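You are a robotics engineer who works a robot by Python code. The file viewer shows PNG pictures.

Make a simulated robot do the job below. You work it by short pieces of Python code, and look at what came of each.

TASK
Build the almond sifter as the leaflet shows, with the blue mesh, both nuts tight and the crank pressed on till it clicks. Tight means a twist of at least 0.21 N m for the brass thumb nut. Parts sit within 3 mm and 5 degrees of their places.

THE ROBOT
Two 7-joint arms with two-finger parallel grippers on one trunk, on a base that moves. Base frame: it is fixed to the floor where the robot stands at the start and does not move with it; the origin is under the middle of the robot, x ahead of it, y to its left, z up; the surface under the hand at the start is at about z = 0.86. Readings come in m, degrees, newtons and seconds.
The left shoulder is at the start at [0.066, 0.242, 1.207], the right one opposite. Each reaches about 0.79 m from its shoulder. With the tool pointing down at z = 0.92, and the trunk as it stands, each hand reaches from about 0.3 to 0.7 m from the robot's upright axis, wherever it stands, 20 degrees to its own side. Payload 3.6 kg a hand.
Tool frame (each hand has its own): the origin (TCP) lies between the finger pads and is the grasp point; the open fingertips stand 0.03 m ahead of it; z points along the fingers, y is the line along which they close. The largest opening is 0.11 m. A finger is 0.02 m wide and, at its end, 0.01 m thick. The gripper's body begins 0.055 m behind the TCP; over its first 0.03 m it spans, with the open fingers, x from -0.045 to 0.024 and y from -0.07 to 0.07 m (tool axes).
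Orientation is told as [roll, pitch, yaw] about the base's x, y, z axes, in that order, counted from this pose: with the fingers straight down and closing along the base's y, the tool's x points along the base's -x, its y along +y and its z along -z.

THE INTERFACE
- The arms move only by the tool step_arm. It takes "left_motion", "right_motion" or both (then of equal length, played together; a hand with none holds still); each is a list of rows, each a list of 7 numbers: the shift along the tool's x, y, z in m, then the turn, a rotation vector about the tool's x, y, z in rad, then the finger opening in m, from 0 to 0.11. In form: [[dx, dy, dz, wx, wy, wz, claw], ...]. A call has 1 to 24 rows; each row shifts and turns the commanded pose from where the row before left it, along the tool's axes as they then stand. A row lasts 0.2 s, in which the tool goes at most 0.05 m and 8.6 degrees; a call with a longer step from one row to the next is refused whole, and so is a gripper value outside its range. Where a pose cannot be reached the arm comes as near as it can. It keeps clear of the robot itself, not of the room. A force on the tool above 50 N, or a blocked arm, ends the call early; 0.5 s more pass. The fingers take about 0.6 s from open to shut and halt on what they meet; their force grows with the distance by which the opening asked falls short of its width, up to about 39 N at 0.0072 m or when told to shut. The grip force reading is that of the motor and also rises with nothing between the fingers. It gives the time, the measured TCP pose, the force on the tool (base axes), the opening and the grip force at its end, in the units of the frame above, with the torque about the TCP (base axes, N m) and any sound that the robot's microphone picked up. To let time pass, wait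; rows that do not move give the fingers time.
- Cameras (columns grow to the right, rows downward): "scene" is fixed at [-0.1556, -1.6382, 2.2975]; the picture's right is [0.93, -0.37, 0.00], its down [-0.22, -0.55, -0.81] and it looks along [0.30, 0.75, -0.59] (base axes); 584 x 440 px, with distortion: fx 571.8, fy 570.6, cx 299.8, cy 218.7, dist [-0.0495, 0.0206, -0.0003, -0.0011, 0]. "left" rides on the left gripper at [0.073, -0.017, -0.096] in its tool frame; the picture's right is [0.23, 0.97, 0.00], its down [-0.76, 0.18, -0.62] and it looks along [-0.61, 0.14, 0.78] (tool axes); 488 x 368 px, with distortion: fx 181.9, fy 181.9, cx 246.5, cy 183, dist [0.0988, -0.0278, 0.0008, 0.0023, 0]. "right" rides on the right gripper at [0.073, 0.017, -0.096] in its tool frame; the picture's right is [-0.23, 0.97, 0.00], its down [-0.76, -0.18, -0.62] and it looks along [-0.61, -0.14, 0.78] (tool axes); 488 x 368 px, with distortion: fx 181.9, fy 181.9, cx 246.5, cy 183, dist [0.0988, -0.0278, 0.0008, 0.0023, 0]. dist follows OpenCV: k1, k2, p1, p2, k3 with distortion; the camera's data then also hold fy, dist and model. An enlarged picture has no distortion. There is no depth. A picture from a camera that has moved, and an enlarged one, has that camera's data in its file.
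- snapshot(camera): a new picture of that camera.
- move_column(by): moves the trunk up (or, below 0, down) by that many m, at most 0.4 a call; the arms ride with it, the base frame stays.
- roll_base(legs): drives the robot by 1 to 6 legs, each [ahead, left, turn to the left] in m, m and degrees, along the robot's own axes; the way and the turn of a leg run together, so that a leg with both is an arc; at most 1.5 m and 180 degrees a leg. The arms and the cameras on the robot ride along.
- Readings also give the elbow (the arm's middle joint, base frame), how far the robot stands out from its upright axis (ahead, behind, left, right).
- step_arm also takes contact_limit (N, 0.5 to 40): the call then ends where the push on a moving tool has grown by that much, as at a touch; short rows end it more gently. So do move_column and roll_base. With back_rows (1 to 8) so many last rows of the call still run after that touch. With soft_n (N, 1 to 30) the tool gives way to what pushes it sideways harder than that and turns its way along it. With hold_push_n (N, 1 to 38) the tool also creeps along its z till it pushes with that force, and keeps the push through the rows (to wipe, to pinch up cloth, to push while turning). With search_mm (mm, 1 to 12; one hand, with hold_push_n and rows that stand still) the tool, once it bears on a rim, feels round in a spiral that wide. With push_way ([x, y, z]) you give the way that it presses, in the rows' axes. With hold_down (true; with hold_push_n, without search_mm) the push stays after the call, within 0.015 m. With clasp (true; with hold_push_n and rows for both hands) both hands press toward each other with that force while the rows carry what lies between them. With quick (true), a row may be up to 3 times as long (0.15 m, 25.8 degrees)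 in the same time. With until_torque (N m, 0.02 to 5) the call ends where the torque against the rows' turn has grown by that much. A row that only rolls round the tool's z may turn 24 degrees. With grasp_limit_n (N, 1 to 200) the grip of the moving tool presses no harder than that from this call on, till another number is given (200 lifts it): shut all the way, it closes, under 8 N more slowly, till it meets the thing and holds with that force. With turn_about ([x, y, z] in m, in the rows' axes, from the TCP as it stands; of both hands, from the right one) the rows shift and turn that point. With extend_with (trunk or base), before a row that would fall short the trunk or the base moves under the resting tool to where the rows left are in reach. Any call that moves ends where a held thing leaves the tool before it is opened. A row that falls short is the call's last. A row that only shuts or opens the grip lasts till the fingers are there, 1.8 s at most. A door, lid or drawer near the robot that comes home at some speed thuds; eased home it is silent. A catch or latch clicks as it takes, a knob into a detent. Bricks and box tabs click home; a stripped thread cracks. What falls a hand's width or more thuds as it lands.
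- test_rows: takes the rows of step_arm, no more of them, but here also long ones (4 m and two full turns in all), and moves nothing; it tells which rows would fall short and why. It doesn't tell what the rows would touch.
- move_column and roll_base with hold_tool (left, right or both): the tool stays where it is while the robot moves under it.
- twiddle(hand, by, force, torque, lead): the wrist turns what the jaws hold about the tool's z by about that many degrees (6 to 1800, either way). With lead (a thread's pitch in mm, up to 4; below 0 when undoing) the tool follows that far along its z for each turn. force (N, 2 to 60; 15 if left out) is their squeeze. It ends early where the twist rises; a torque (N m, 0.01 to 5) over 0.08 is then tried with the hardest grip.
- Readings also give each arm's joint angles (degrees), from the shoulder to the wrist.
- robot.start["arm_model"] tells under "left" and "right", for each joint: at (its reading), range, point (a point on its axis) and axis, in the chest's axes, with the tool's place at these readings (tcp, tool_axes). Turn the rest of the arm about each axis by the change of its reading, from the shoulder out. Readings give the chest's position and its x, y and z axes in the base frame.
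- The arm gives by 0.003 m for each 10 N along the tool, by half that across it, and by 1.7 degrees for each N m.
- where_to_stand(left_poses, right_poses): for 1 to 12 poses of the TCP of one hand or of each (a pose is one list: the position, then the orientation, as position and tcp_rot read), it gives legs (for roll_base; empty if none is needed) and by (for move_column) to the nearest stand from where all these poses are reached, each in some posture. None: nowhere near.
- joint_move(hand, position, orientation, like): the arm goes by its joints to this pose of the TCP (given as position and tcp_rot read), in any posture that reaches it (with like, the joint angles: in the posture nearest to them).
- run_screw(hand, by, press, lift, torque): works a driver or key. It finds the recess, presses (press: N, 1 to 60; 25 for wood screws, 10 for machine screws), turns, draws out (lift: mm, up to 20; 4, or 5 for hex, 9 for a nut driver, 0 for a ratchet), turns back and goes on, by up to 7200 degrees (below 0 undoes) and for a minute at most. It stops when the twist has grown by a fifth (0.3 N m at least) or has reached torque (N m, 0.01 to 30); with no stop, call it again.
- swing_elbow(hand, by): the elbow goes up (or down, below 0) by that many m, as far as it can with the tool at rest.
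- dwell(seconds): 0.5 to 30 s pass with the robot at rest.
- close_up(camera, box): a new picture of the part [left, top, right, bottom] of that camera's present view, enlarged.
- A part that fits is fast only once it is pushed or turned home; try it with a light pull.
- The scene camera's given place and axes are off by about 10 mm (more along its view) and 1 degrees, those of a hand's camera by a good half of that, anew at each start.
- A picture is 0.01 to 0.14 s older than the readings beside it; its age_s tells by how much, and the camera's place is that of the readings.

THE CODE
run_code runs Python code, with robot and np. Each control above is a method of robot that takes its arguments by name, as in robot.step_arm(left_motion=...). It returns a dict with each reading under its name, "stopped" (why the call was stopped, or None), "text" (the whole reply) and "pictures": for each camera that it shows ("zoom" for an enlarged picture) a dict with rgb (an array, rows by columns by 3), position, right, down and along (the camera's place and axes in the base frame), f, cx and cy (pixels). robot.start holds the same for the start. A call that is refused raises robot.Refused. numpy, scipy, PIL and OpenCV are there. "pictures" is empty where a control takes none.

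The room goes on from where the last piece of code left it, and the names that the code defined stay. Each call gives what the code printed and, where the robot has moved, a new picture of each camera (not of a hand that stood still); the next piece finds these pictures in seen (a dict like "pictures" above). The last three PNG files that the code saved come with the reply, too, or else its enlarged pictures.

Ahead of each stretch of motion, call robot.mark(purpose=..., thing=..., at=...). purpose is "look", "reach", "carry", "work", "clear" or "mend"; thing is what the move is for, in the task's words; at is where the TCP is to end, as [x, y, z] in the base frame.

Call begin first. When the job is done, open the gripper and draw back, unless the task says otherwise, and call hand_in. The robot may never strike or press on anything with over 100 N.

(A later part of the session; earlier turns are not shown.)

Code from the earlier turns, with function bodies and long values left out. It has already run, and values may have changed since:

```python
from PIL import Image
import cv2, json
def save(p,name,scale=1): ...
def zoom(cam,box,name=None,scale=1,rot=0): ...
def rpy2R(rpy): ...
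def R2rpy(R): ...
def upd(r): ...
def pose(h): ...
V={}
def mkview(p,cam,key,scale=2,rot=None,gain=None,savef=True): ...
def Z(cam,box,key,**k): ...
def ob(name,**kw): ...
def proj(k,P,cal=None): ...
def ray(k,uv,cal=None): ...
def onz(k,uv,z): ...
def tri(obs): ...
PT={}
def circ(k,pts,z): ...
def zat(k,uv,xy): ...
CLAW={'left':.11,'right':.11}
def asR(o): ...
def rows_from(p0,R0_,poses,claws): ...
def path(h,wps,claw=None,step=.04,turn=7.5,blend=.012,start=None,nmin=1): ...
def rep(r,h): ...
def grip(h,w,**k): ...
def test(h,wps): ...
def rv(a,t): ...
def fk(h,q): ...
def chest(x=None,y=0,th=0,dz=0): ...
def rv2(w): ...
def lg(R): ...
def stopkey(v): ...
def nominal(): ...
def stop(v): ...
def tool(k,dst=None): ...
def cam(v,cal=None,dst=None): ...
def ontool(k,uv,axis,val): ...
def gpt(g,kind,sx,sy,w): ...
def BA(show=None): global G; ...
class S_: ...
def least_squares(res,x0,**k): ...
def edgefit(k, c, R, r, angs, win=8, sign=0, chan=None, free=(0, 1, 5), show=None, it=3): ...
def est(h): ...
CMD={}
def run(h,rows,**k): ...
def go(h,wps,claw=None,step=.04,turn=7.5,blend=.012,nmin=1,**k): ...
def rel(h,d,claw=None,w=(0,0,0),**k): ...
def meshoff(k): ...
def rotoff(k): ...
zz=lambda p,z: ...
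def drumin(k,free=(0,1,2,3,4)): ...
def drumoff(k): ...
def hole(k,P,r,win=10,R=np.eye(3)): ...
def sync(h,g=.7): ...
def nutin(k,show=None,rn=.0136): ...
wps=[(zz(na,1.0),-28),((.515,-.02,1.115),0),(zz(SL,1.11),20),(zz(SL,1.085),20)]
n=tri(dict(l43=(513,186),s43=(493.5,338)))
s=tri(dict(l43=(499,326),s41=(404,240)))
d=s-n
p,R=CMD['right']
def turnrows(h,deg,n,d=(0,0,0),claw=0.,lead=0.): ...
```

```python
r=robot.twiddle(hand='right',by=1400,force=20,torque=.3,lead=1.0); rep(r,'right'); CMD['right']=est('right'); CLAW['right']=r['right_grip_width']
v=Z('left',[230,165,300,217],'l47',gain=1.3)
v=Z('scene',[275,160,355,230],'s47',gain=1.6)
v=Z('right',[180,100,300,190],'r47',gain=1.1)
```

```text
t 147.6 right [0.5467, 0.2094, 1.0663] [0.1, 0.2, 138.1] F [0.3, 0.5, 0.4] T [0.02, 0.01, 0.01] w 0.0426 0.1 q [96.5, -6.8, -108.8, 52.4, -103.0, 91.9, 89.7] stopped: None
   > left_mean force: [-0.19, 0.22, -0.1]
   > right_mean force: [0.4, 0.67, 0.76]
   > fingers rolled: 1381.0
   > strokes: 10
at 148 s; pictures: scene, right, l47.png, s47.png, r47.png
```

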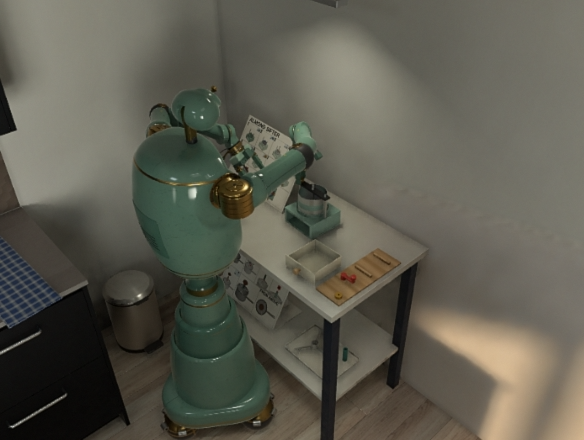

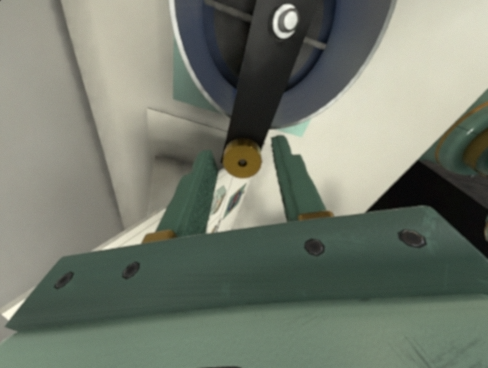

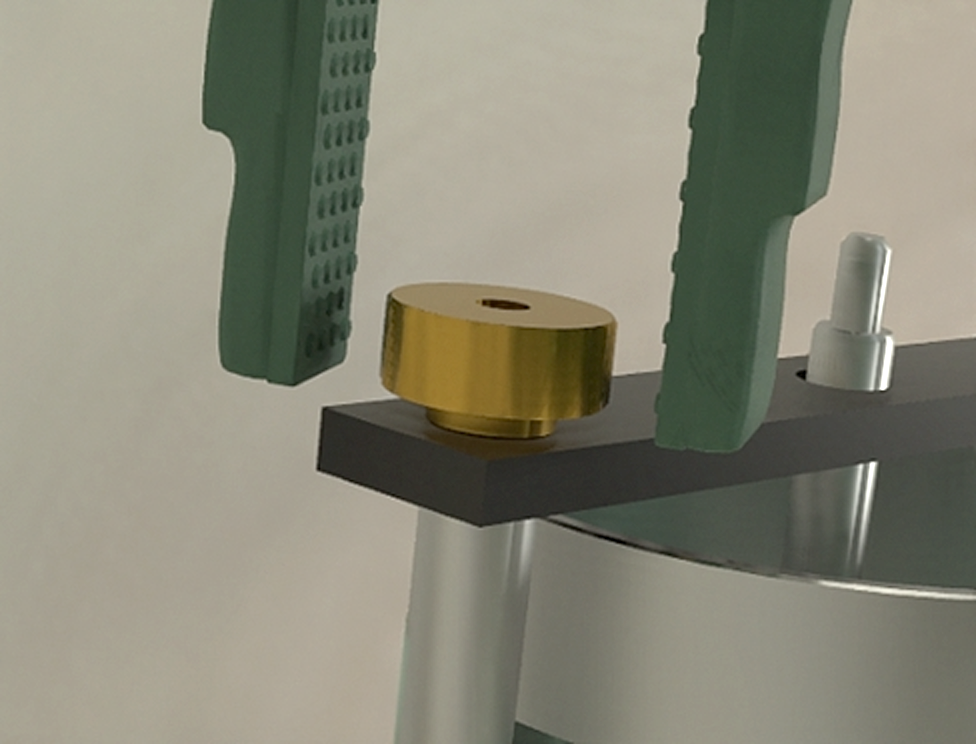

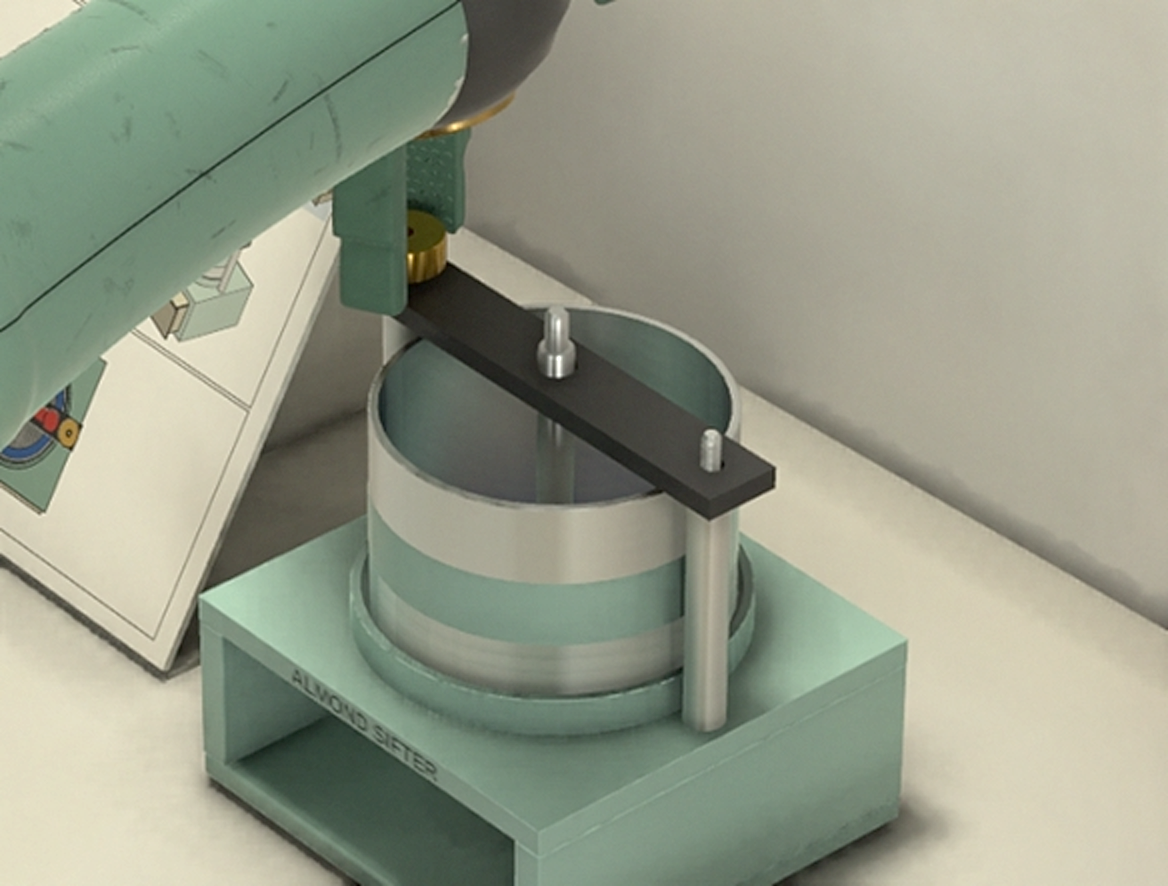

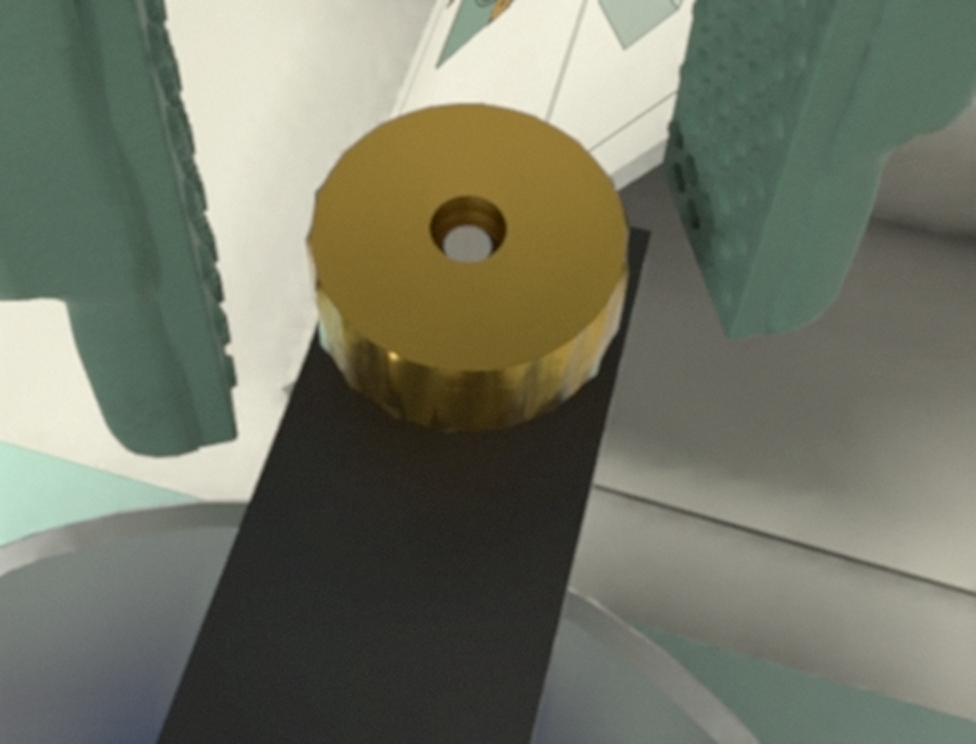

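```python
print(r['text'][-400:])
r=grip('right',0.)
r=run('right',turnrows('right',72,16,lead=1.),until_torque=.3)
v=Z('left',[230,165,300,217],'l48',gain=1.3)
v=Z('scene',[275,160,355,230],'s48',gain=1.6)
v=Z('right',[180,100,300,190],'r48',gain=1.1)
```

```text
ht_joint angles: [96.5, -6.8, -108.8, 52.4, -103.0, 91.9, 89.7]
right_elbow: [0.4452, -0.057, 1.3131]
trunk travel left (down, up): [-0.423, 0.34]
robot x, y, heading: [0.0601, 0.0061, 18.2]
stands out: [0.586, 0.324, 0.584, 0.301]
chest position: [0.0809, 0.0112, 1.3097]
chest axes: [[0.9488, 0.3101, -0.0603], [-0.3107, 0.9505, -0.0003], [0.0572, 0.019, 0.9982]]
fingers rolled: 1381.0
strokes: 10
t 148.4 right [0.5468, 0.2093, 1.0667] [0.0, 0.2, 138.0] F [1.9, -2.6, 2.2] T [-0.05, 0.02, -0.02] w 0.0263 38.7 q [96.5, -6.8, -108.8, 52.5, -103.1, 91.9, 89.9] stopped: None
   > left_mean force: [-0.01, -0.13, 0.24]
   > right_mean force: [1.05, -0.41, 0.72]
   > right joints allow a turn about the tool's z of: [80.0, -260.0]
   est [0.5466 0.2088 1.0673] [ -0.01   0.21 137.99] minus cmd [ 0.1 -0.1  0.4] [-0.08  0.02 -0.09]
t 149.4 right [0.5453, 0.211, 1.0677] [-0.1, 0.2, 132.2] F [1.9, 1.3, 0.2] T [-0.02, -0.01, -0.21] w 0.0265 39.1 q [96.5, -6.6, -108.6, 52.9, -103.4, 91.8, 96.1] stopped: stopped in row 3 (right hand): the torque grew by the amount asked; the commanded pose is now the measured one
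   > right joints allow a turn about the tool's z of: [80.0, -260.0]
   > stopped in row 3 (right hand): the torque grew by the amount asked; the commanded pose is now the measured one
   est [0.5452 0.2102 1.0679] [ -0.12   0.23 132.17] minus cmd [-1.3  1.4  1.1] [ 0.05  0.13 66.12]
at 149 s; pictures: scene, right, l48.png, s48.png, r48.png
```

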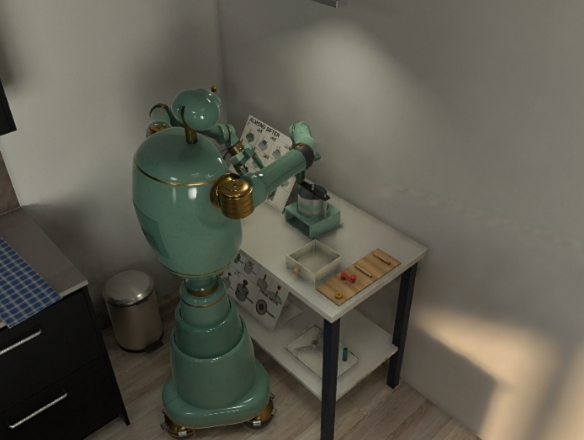

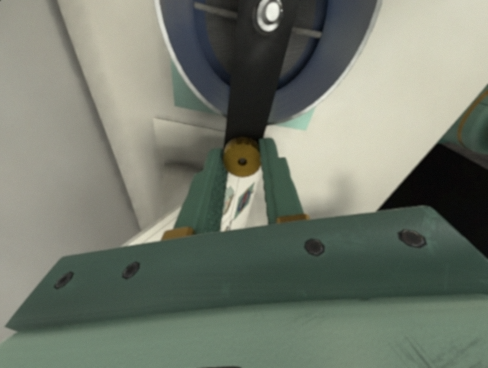

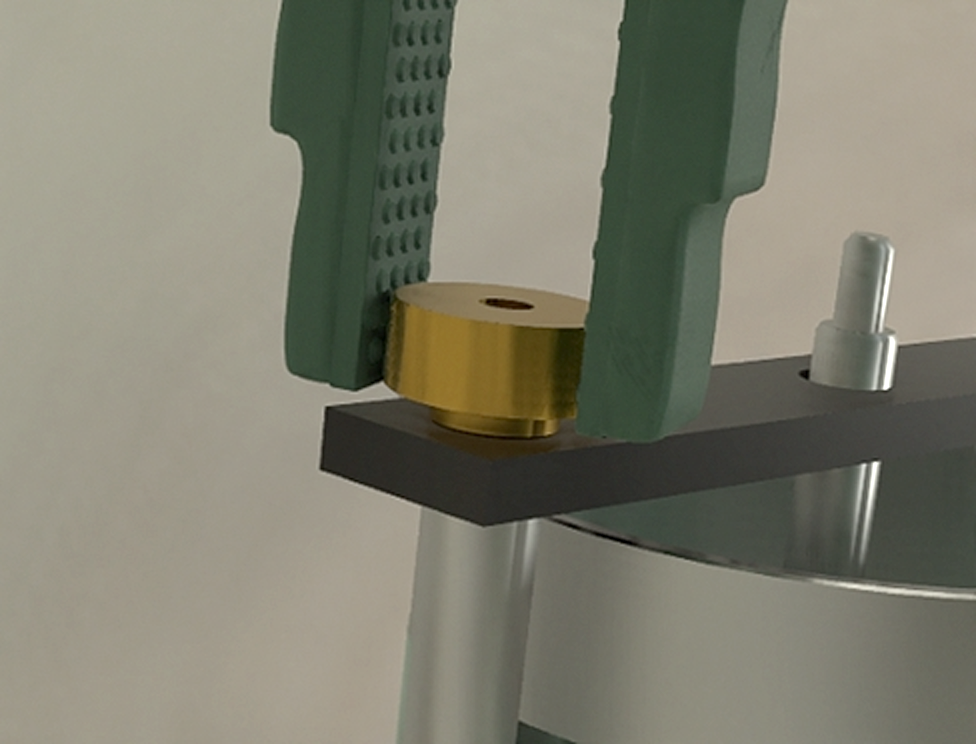

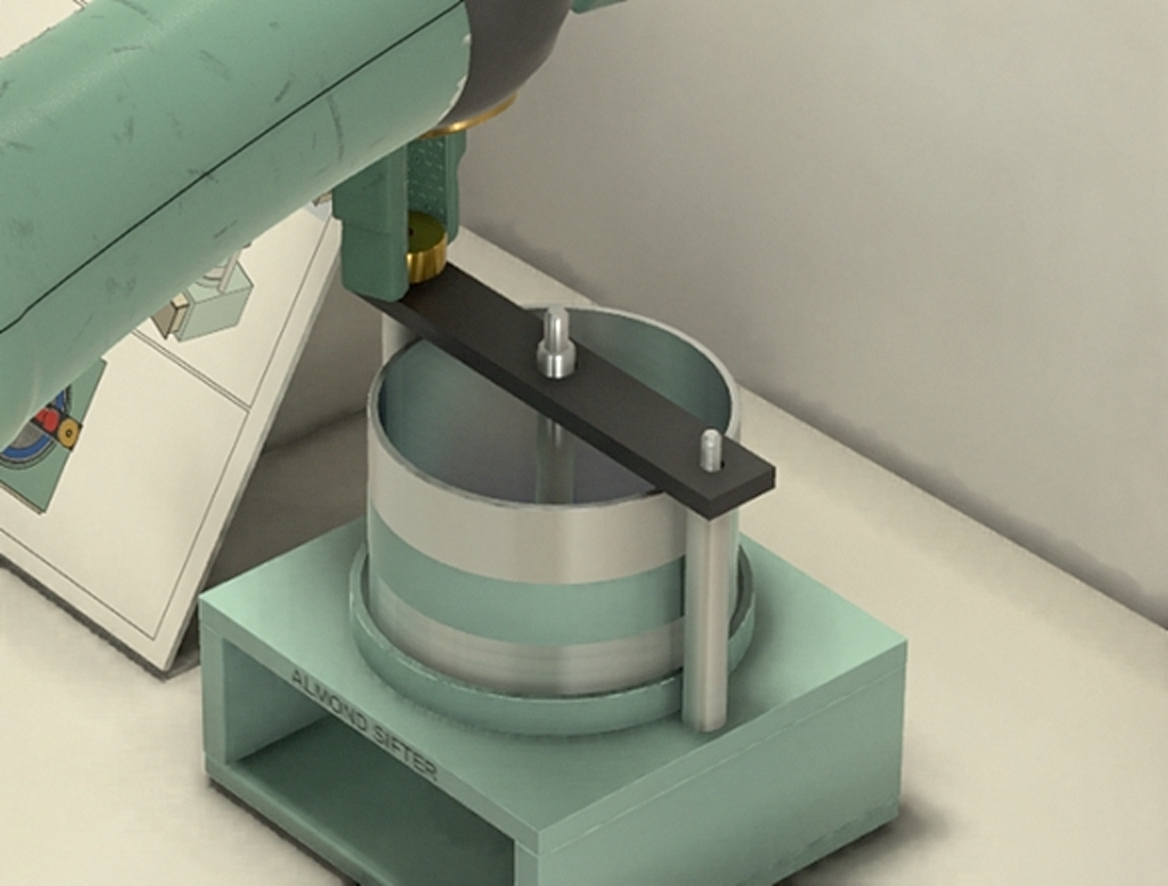

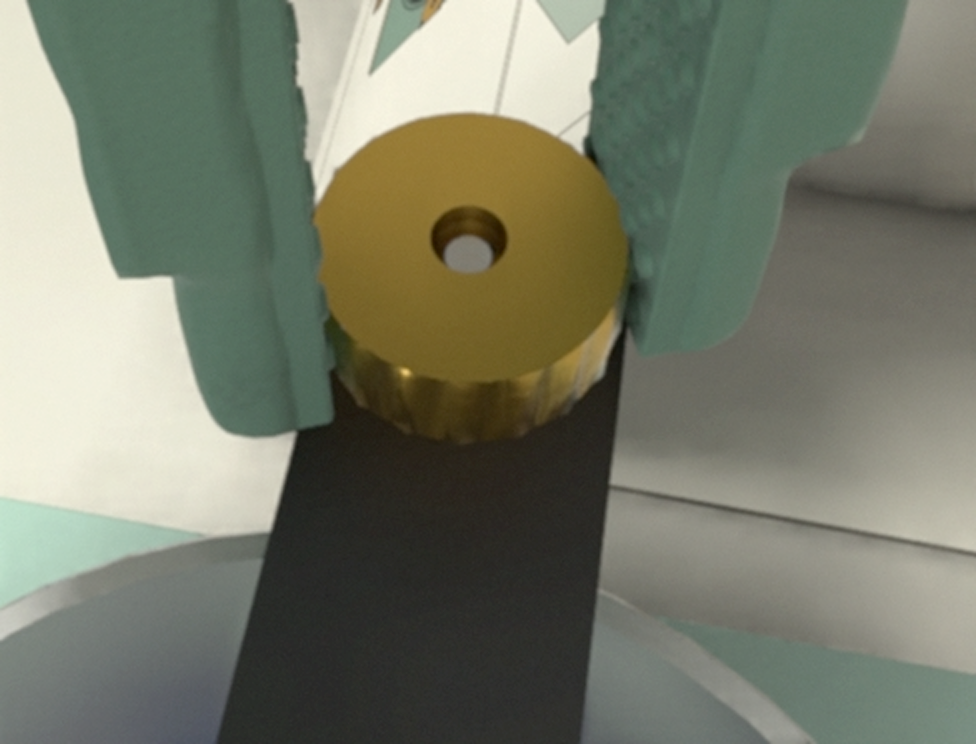

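```python
def nudge(deg,h='right',d=(0,0,0)):
    n=max(2,int(np.ceil(abs(deg)/1.5))); r=run(h,turnrows(h,deg,n,d=d)); return r[h+'_ft_torque'][2]
for i in range(4):
    tq=nudge(2)
    if tq>=.30: break
v=Z('left',[230,165,300,217],'l49',gain=1.3)
v=Z('scene',[275,160,355,230],'s49',gain=1.6)
v=Z('right',[180,100,300,190],'r49',gain=1.1)
```

```text
t 150.1 right [0.5453, 0.211, 1.0677] [-0.1, 0.3, 131.7] F [0.7, 0.9, 0.5] T [-0.02, 0.02, 0.32] w 0.0265 38.8 q [96.5, -6.6, -108.6, 52.9, -103.4, 91.8, 96.5] stopped: None
   > right joints allow a turn about the tool's z of: [80.0, -270.0]
   est [0.5455 0.2099 1.0671] [ -0.15   0.27 131.66] minus cmd [ 0.3 -0.3 -0.8] [-0.03  0.04  1.49]
at 150 s; pictures: scene, l49.png, s49.png, r49.png
```

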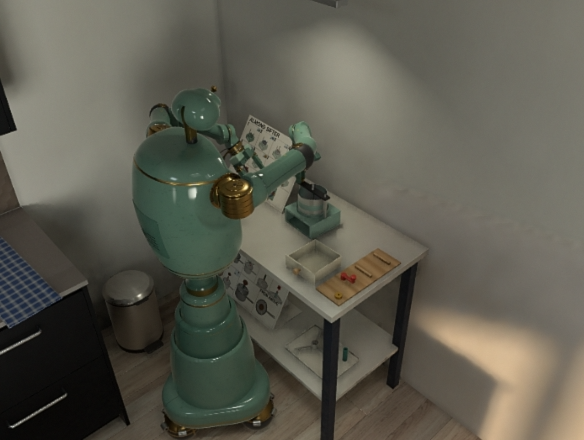

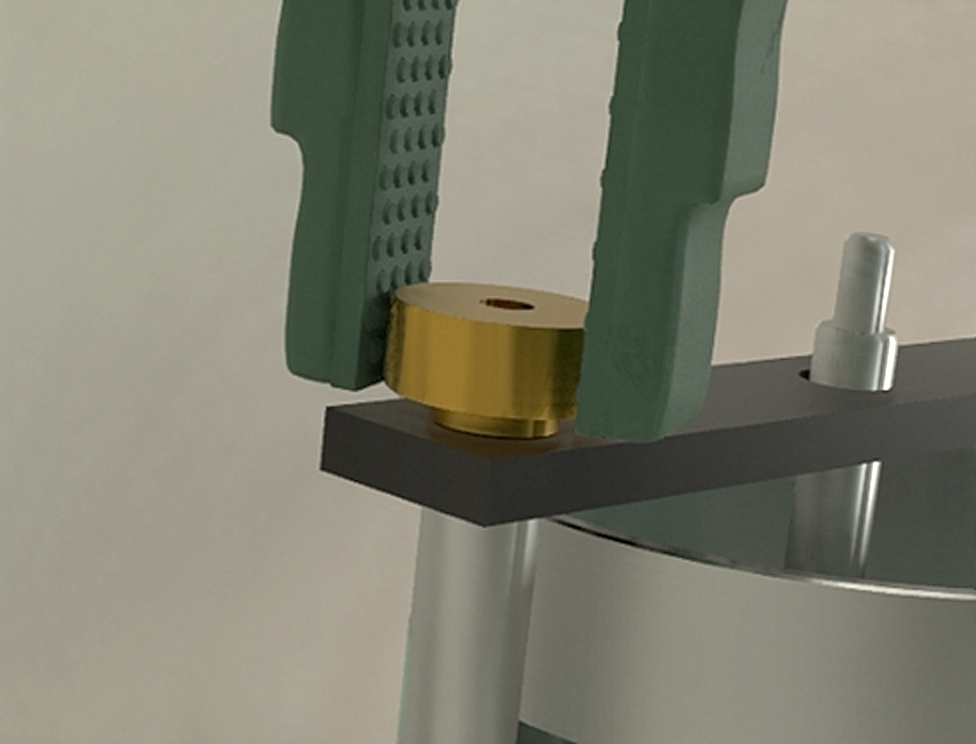

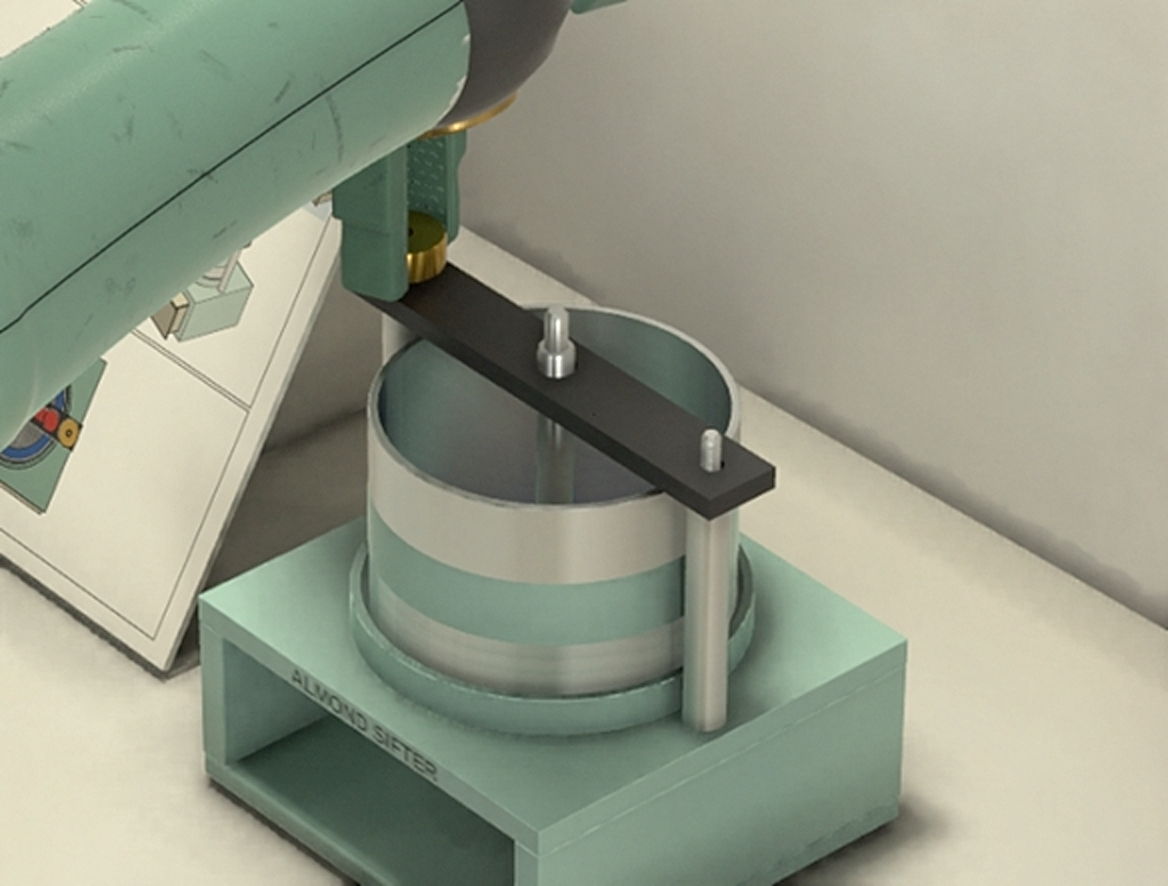

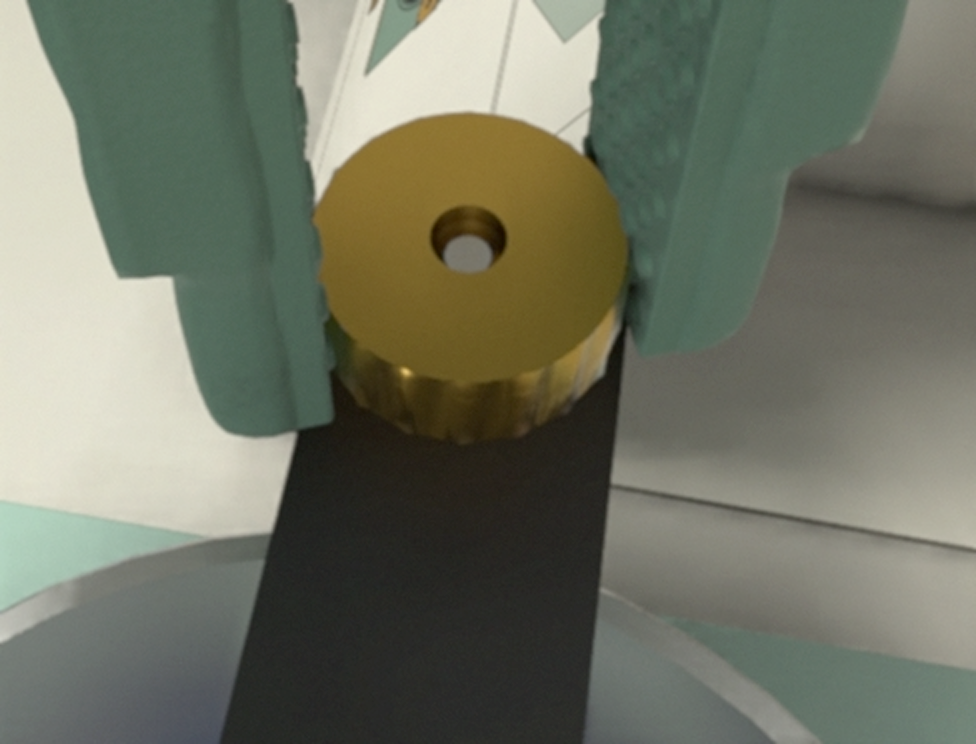

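```python
r=robot.dwell(seconds=.5); rep(r,'right')
assert r['right_ft_torque'][2]>.26
robot.mark(purpose='clear',thing='brass thumb nut',at=[.546,.21,1.125])
r=grip('right',.048); sync('right',1.)
nb=PT['nutB'].copy()
wps=[((.546,.21,1.13),-220),((.52,-.05,1.11),-170),(zz(nb,1.0),-115),(zz(nb,.95),-110)]
test('right',wps+[(zz(nb,.9),-110),(zz(nb,1.0),-100),((.55,-.1,1.11),-40),(zz(PT['pRt'],1.1),20),(zz(PT['pRt'],1.07),20)])
robot.mark(purpose='reach',thing='second brass thumb nut',at=list(zz(nb,.90)))
r=go('right',wps,step=.035,turn=8,blend=.015)
v=Z('right',[130,20,370,200],'r50',gain=1.1)
v=Z('left',[190,150,290,225],'l50',gain=1.3)
v=Z('scene',[275,160,355,230],'s50',gain=1.6)
```

```text
t 150.6 right [0.5454, 0.211, 1.0677] [0.0, 0.2, 131.4] F [-0.2, 2.7, 0.1] T [0.11, -0.12, 0.17] w 0.0265 39.0 q [96.5, -6.7, -108.6, 52.8, -103.4, 91.9, 96.8] stopped: None
   > left_mean force: [-0.39, 0.14, -0.24]
   > right_mean force: [1.01, 1.95, -0.03]
Traceback (most recent call last):
  File "code69", line 3, in <module>
    assert r['right_ft_torque'][2]>.26
           ^^^^^^^^^^^^^^^^^^^^^^^^^^^
AssertionError
at 151 s; pictures: scene
```

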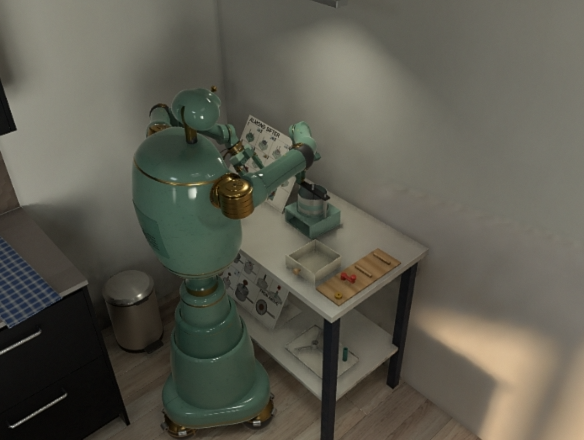

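```python
v=Z('right',[180,100,300,190],'r50',gain=1.1,savef=False)
def unwrap(k,uv,zt_=1.049):
    tp,tR=tool(k); c=onz(k,uv,zt_); a=np.radians(np.arange(-110,110,.25)); zs=np.arange(-.003,.016,.0001)
    P=c+.0137*(np.cos(a)[None,:,None]*tR[:,0]+np.sin(a)[None,:,None]*tR[:,1])+zs[:,None,None]*tR[:,2]
    u=proj(k,P).astype(np.float32); return cv2.remap(V[k]['img'],u[...,0],u[...,1],cv2.INTER_CUBIC)
im=np.vstack([unwrap('r47',(468,229)),unwrap('r48',(469,239)),unwrap('r49',(468.5,238.5)),unwrap('r50',(468.5,238.5))])
Image.fromarray((255*(im/255.)**.55).astype(np.uint8)).save('a.png')
v=Z('left',[250,178,280,201],'l50',gain=1.3)
```

```text
at 151 s; pictures: a.png, l50.png
```

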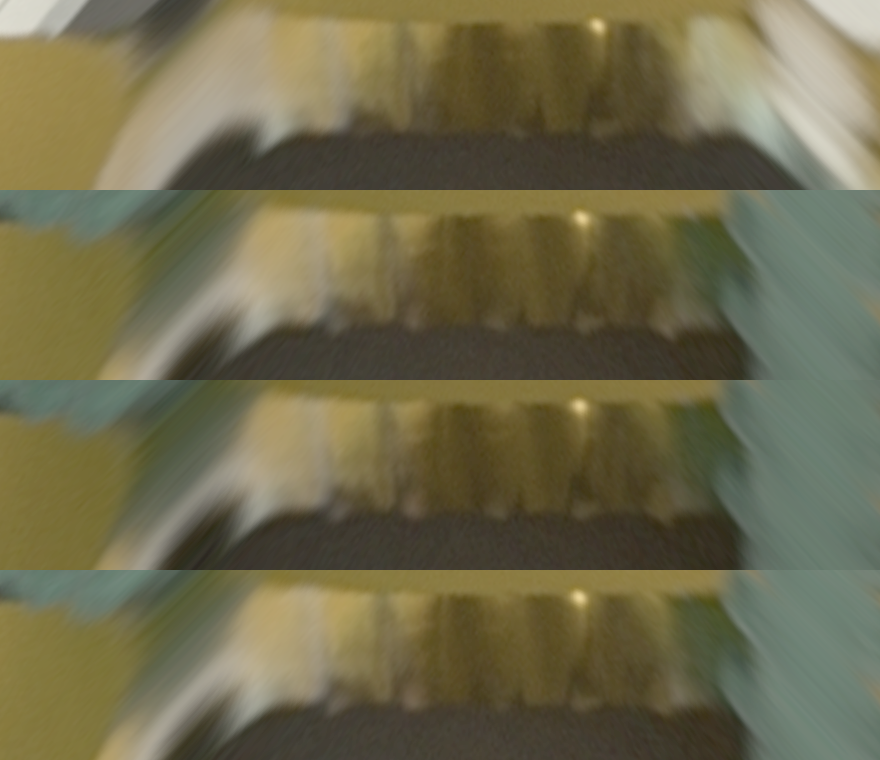

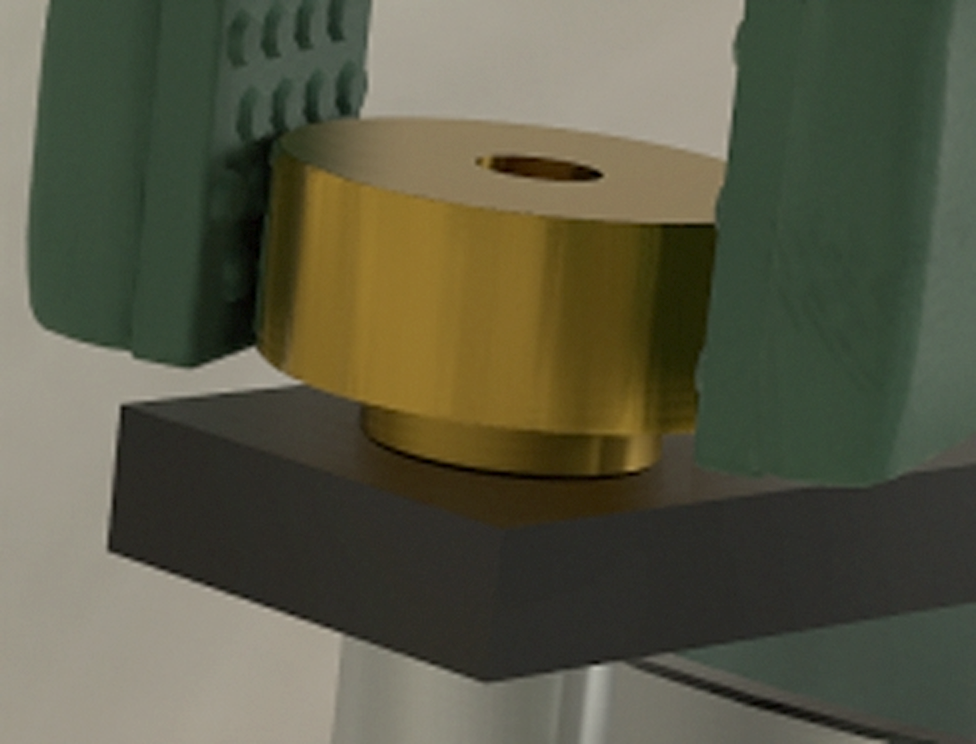

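```python
tq=nudge(6)
v=Z('right',[180,100,300,190],'r51',gain=1.1)
v=Z('scene',[275,160,355,230],'s51',gain=1.6)
im=np.vstack([unwrap('r50',(468.5,238.5)),unwrap('r51',(468.5,238.5))])
Image.fromarray((255*(im/255.)**.55).astype(np.uint8)).save('a.png')
```

```text
t 151.7 right [0.5455, 0.2109, 1.0677] [0.0, 0.3, 125.8] F [1.8, 0.7, -0.1] T [0.0, -0.03, 0.44] w 0.0263 39.3 q [96.4, -6.7, -108.4, 52.8, -103.7, 92.1, 102.3] stopped: None
   > right joints allow a turn about the tool's z of: [70.0, -270.0]
   est [0.5458 0.2102 1.0677] [ -0.02   0.22 125.77] minus cmd [ 0.5  0.1 -0. ] [0.14 0.   1.23]
at 152 s; pictures: scene, right, r51.png, s51.png, a.png
```

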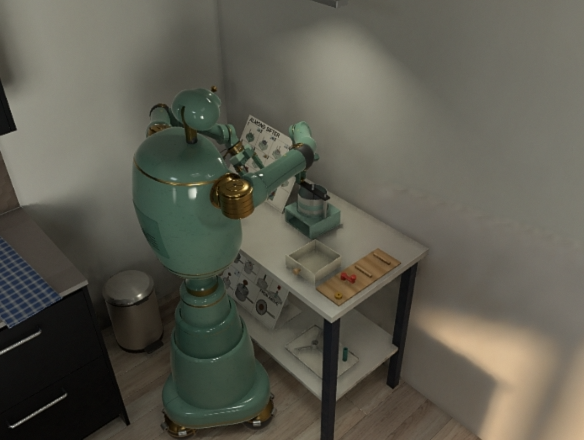

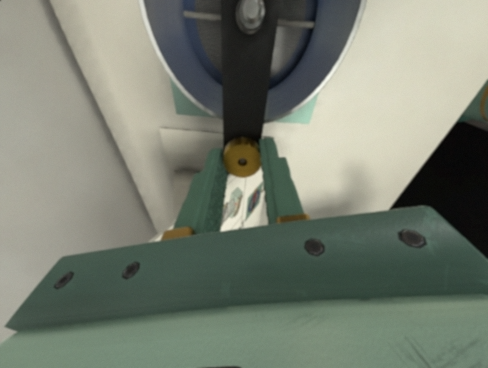

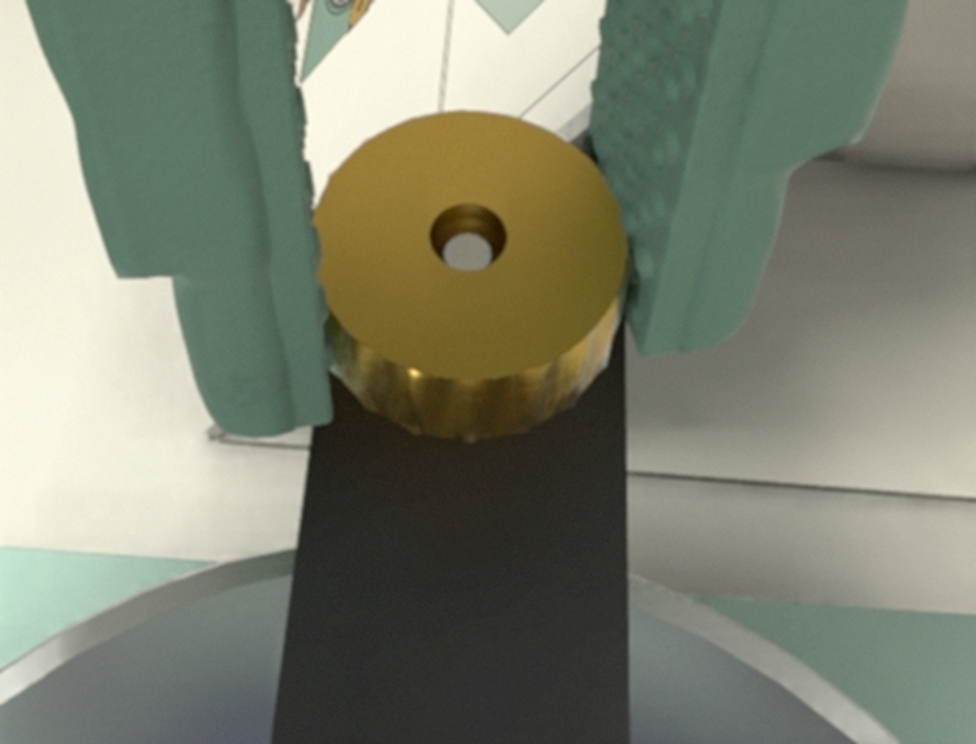

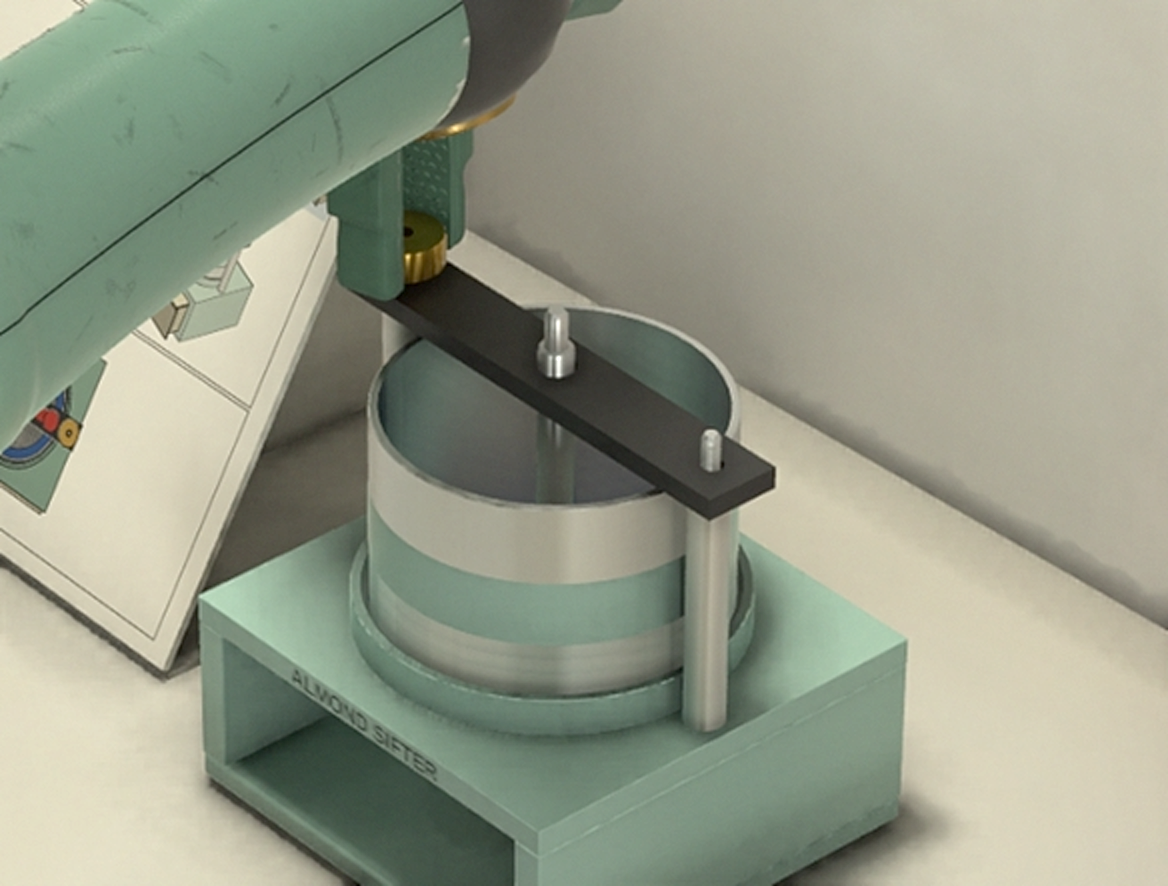

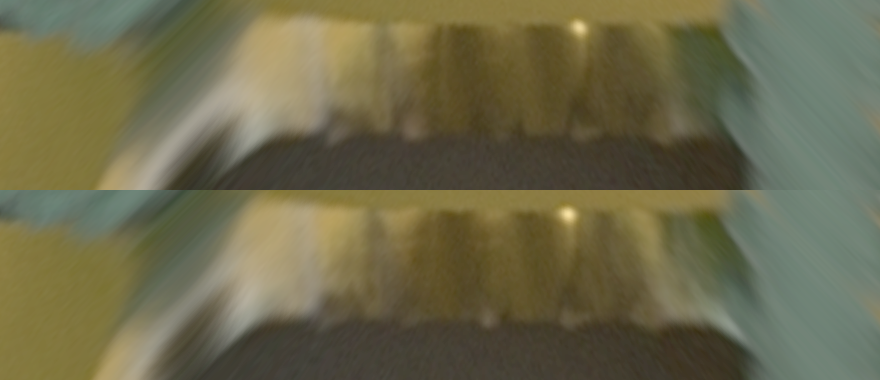

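```python
robot.mark(purpose='clear',thing='brass thumb nut',at=[.546,.21,1.125])
r=grip('right',.048); sync('right',1.)
nb=PT['nutB'].copy()
wps=[((.546,.21,1.13),-228),((.52,-.05,1.11),-170),(zz(nb,1.0),-115),(zz(nb,.95),-110)]
test('right',wps+[(zz(nb,.9),-110),(zz(nb,1.0),-100),((.55,-.1,1.11),-40),(zz(PT['pRt'],1.1),15),(zz(PT['pRt'],1.07),15)])
robot.mark(purpose='reach',thing='second brass thumb nut',at=list(zz(nb,.90)))
r=go('right',wps,step=.035,turn=8,blend=.015)
v=Z('right',[130,20,370,200],'r52',gain=1.1)
v=Z('left',[190,150,290,225],'l52',gain=1.3)
v=Z('scene',[275,160,355,230],'s52',gain=1.6)
```

```text
t 152.5 right [0.5452, 0.2101, 1.0673] [0.0, 0.3, 124.8] F [-0.8, -0.2, 0.3] T [-0.02, 0.03, -0.01] w 0.0485 0.2 q [96.4, -6.7, -108.3, 52.8, -103.8, 92.2, 103.4] stopped: None
   > left_mean force: [0.12, -0.13, -0.08]
   > right_mean force: [0.77, 0.29, -0.48]
   > right joints allow a turn about the tool's z of: [70.0, -270.0]
   est [0.5453 0.2097 1.0674] [ -0.02   0.31 124.77] minus cmd [-0.1 -0.5 -0.3] [ 0.1   0.08 -0.08]
every row is in reach
t 157.6 right [0.4919, -0.3133, 0.9479] [0.0, 0.2, -110.0] F [0.3, 0.6, -0.4] T [0.0, -0.03, 0.01] w 0.0485 0.0 q [95.8, 84.8, -126.8, 114.7, -124.6, 68.9, -36.6] stopped: None
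   > right joints allow a turn about the tool's z of: [210.0, -130.0]
   est [ 0.4916 -0.3134  0.9476] [  -0.01    0.23 -110.01] minus cmd [ 3.2 -0.4 -2.4] [-0.01  0.23 -0.01]
at 158 s; pictures: scene, right, r52.png, l52.png, s52.png
```

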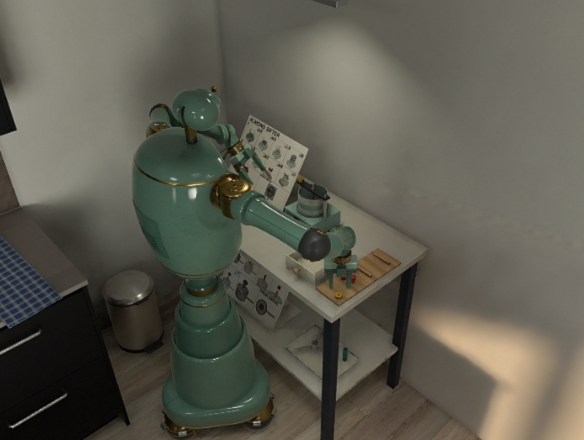

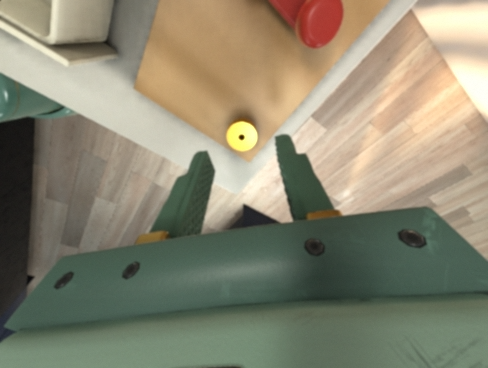

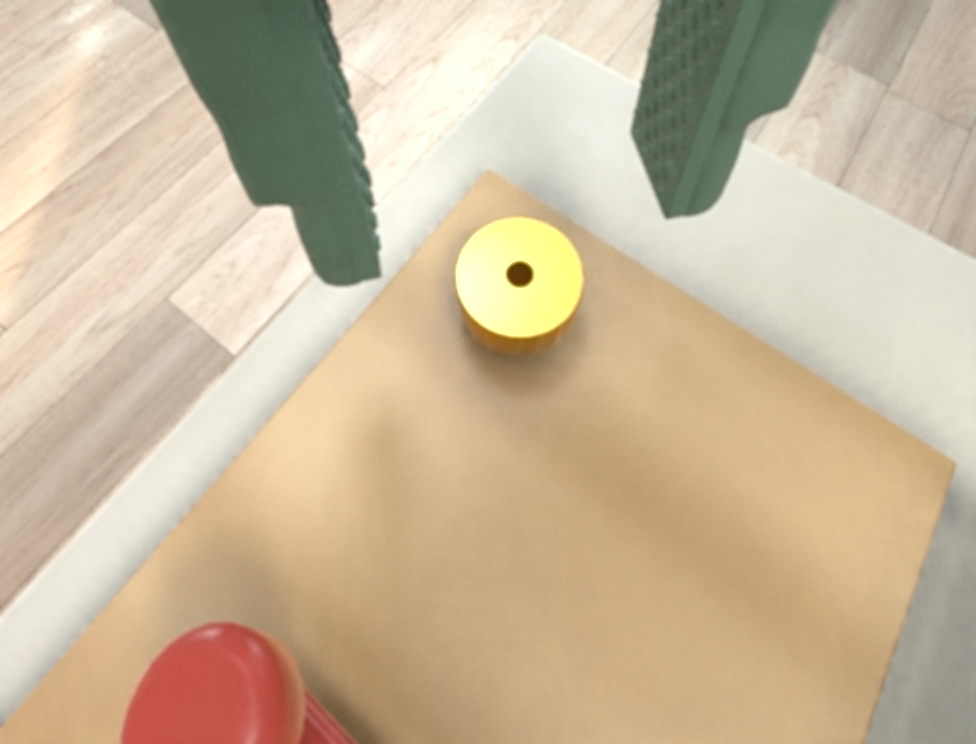

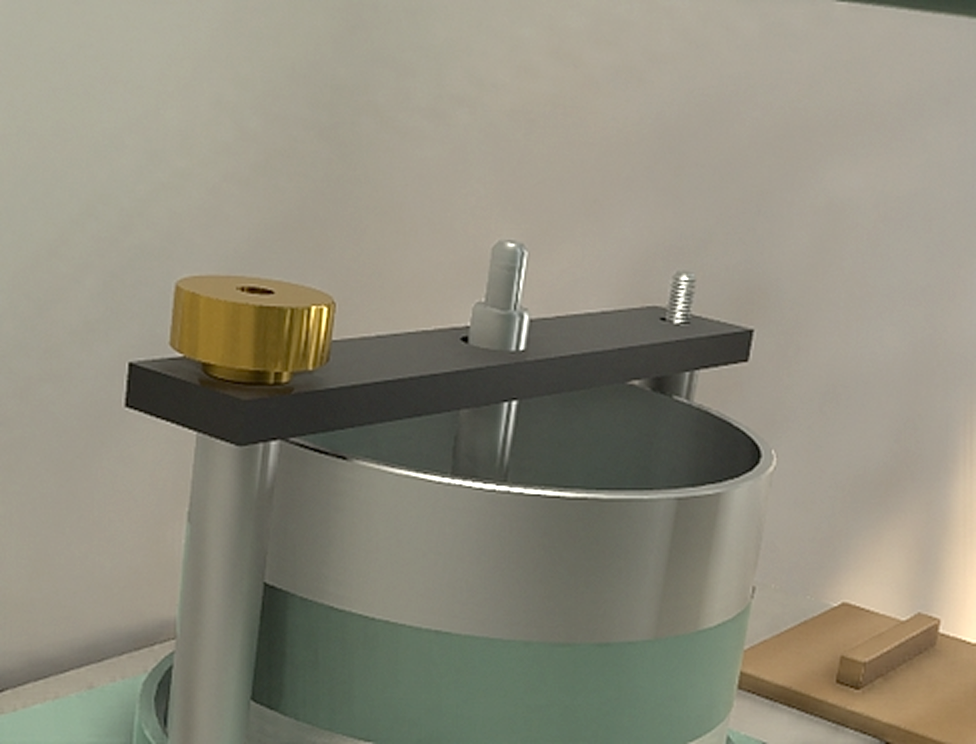

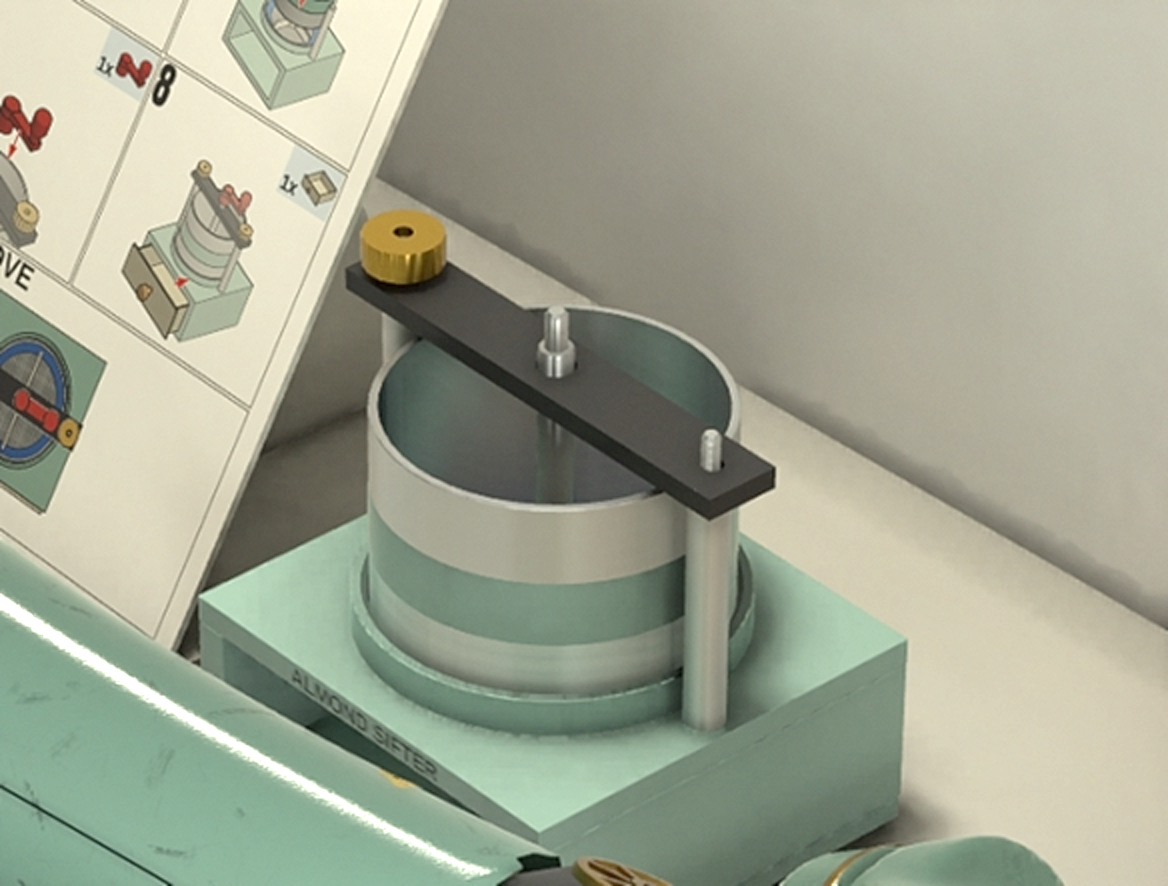

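```python
v=Z('right',[255,0,365,80],'r52k',savef=False)
nb=onz('r52',(519.5,274),.8818); d=zz(nb,.8995)-tool('r52')[0]; print(nb,d)
r=rel('right',d*[.65,.65,1],claw=.042,step=.012)
def darkspot(k,u0,rad=90):
    im=cv2.GaussianBlur(V[k]['img'][...,1].astype(float),(0,0),2); yy,xx=np.mgrid[:im.shape[0],:im.shape[1]]; m=(xx-u0[0])**2+(yy-u0[1])**2<rad**2
    b=(m&(im<(np.median(im[m])+np.percentile(im[m],6))/2)).astype(np.uint8); n,l,st,c=cv2.connectedComponentsWithStats(b); i=1+st[1:,4].argmax(); return c[i]
def nutq(k):
    Z('right',[180,100,300,190],k,gain=1.0); u=darkspot(k,(467,222)); tp,tR=tool(k); q=ontool(k,u,2,tp[2]-.8818); print('nut',u,q*1000); return q,tp,tR
q,tp,tR=nutq('r53')
```

```text
[ 0.489  -0.3141  0.8818] [-0.0027 -0.0007 -0.0481]
t 159.2 right [0.4886, -0.3119, 0.9002] [-0.1, 0.2, -110.0] F [-0.3, -0.2, 0.3] T [0.0, 0.03, 0.0] w 0.0424 0.0 q [83.5, 79.8, -122.9, 109.4, -124.8, 59.3, -31.0] stopped: None
   > right joints allow a turn about the tool's z of: [200.0, -140.0]
   est [ 0.4884 -0.3123  0.9007] [  -0.1     0.23 -110.02] minus cmd [ 0.8  1.3 -0.6] [-0.1   0.17 -0.01]
nut [456.3652 221.0339] [-1.2817  0.6139 18.8863]
at 159 s; pictures: scene, right, r53.png
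```

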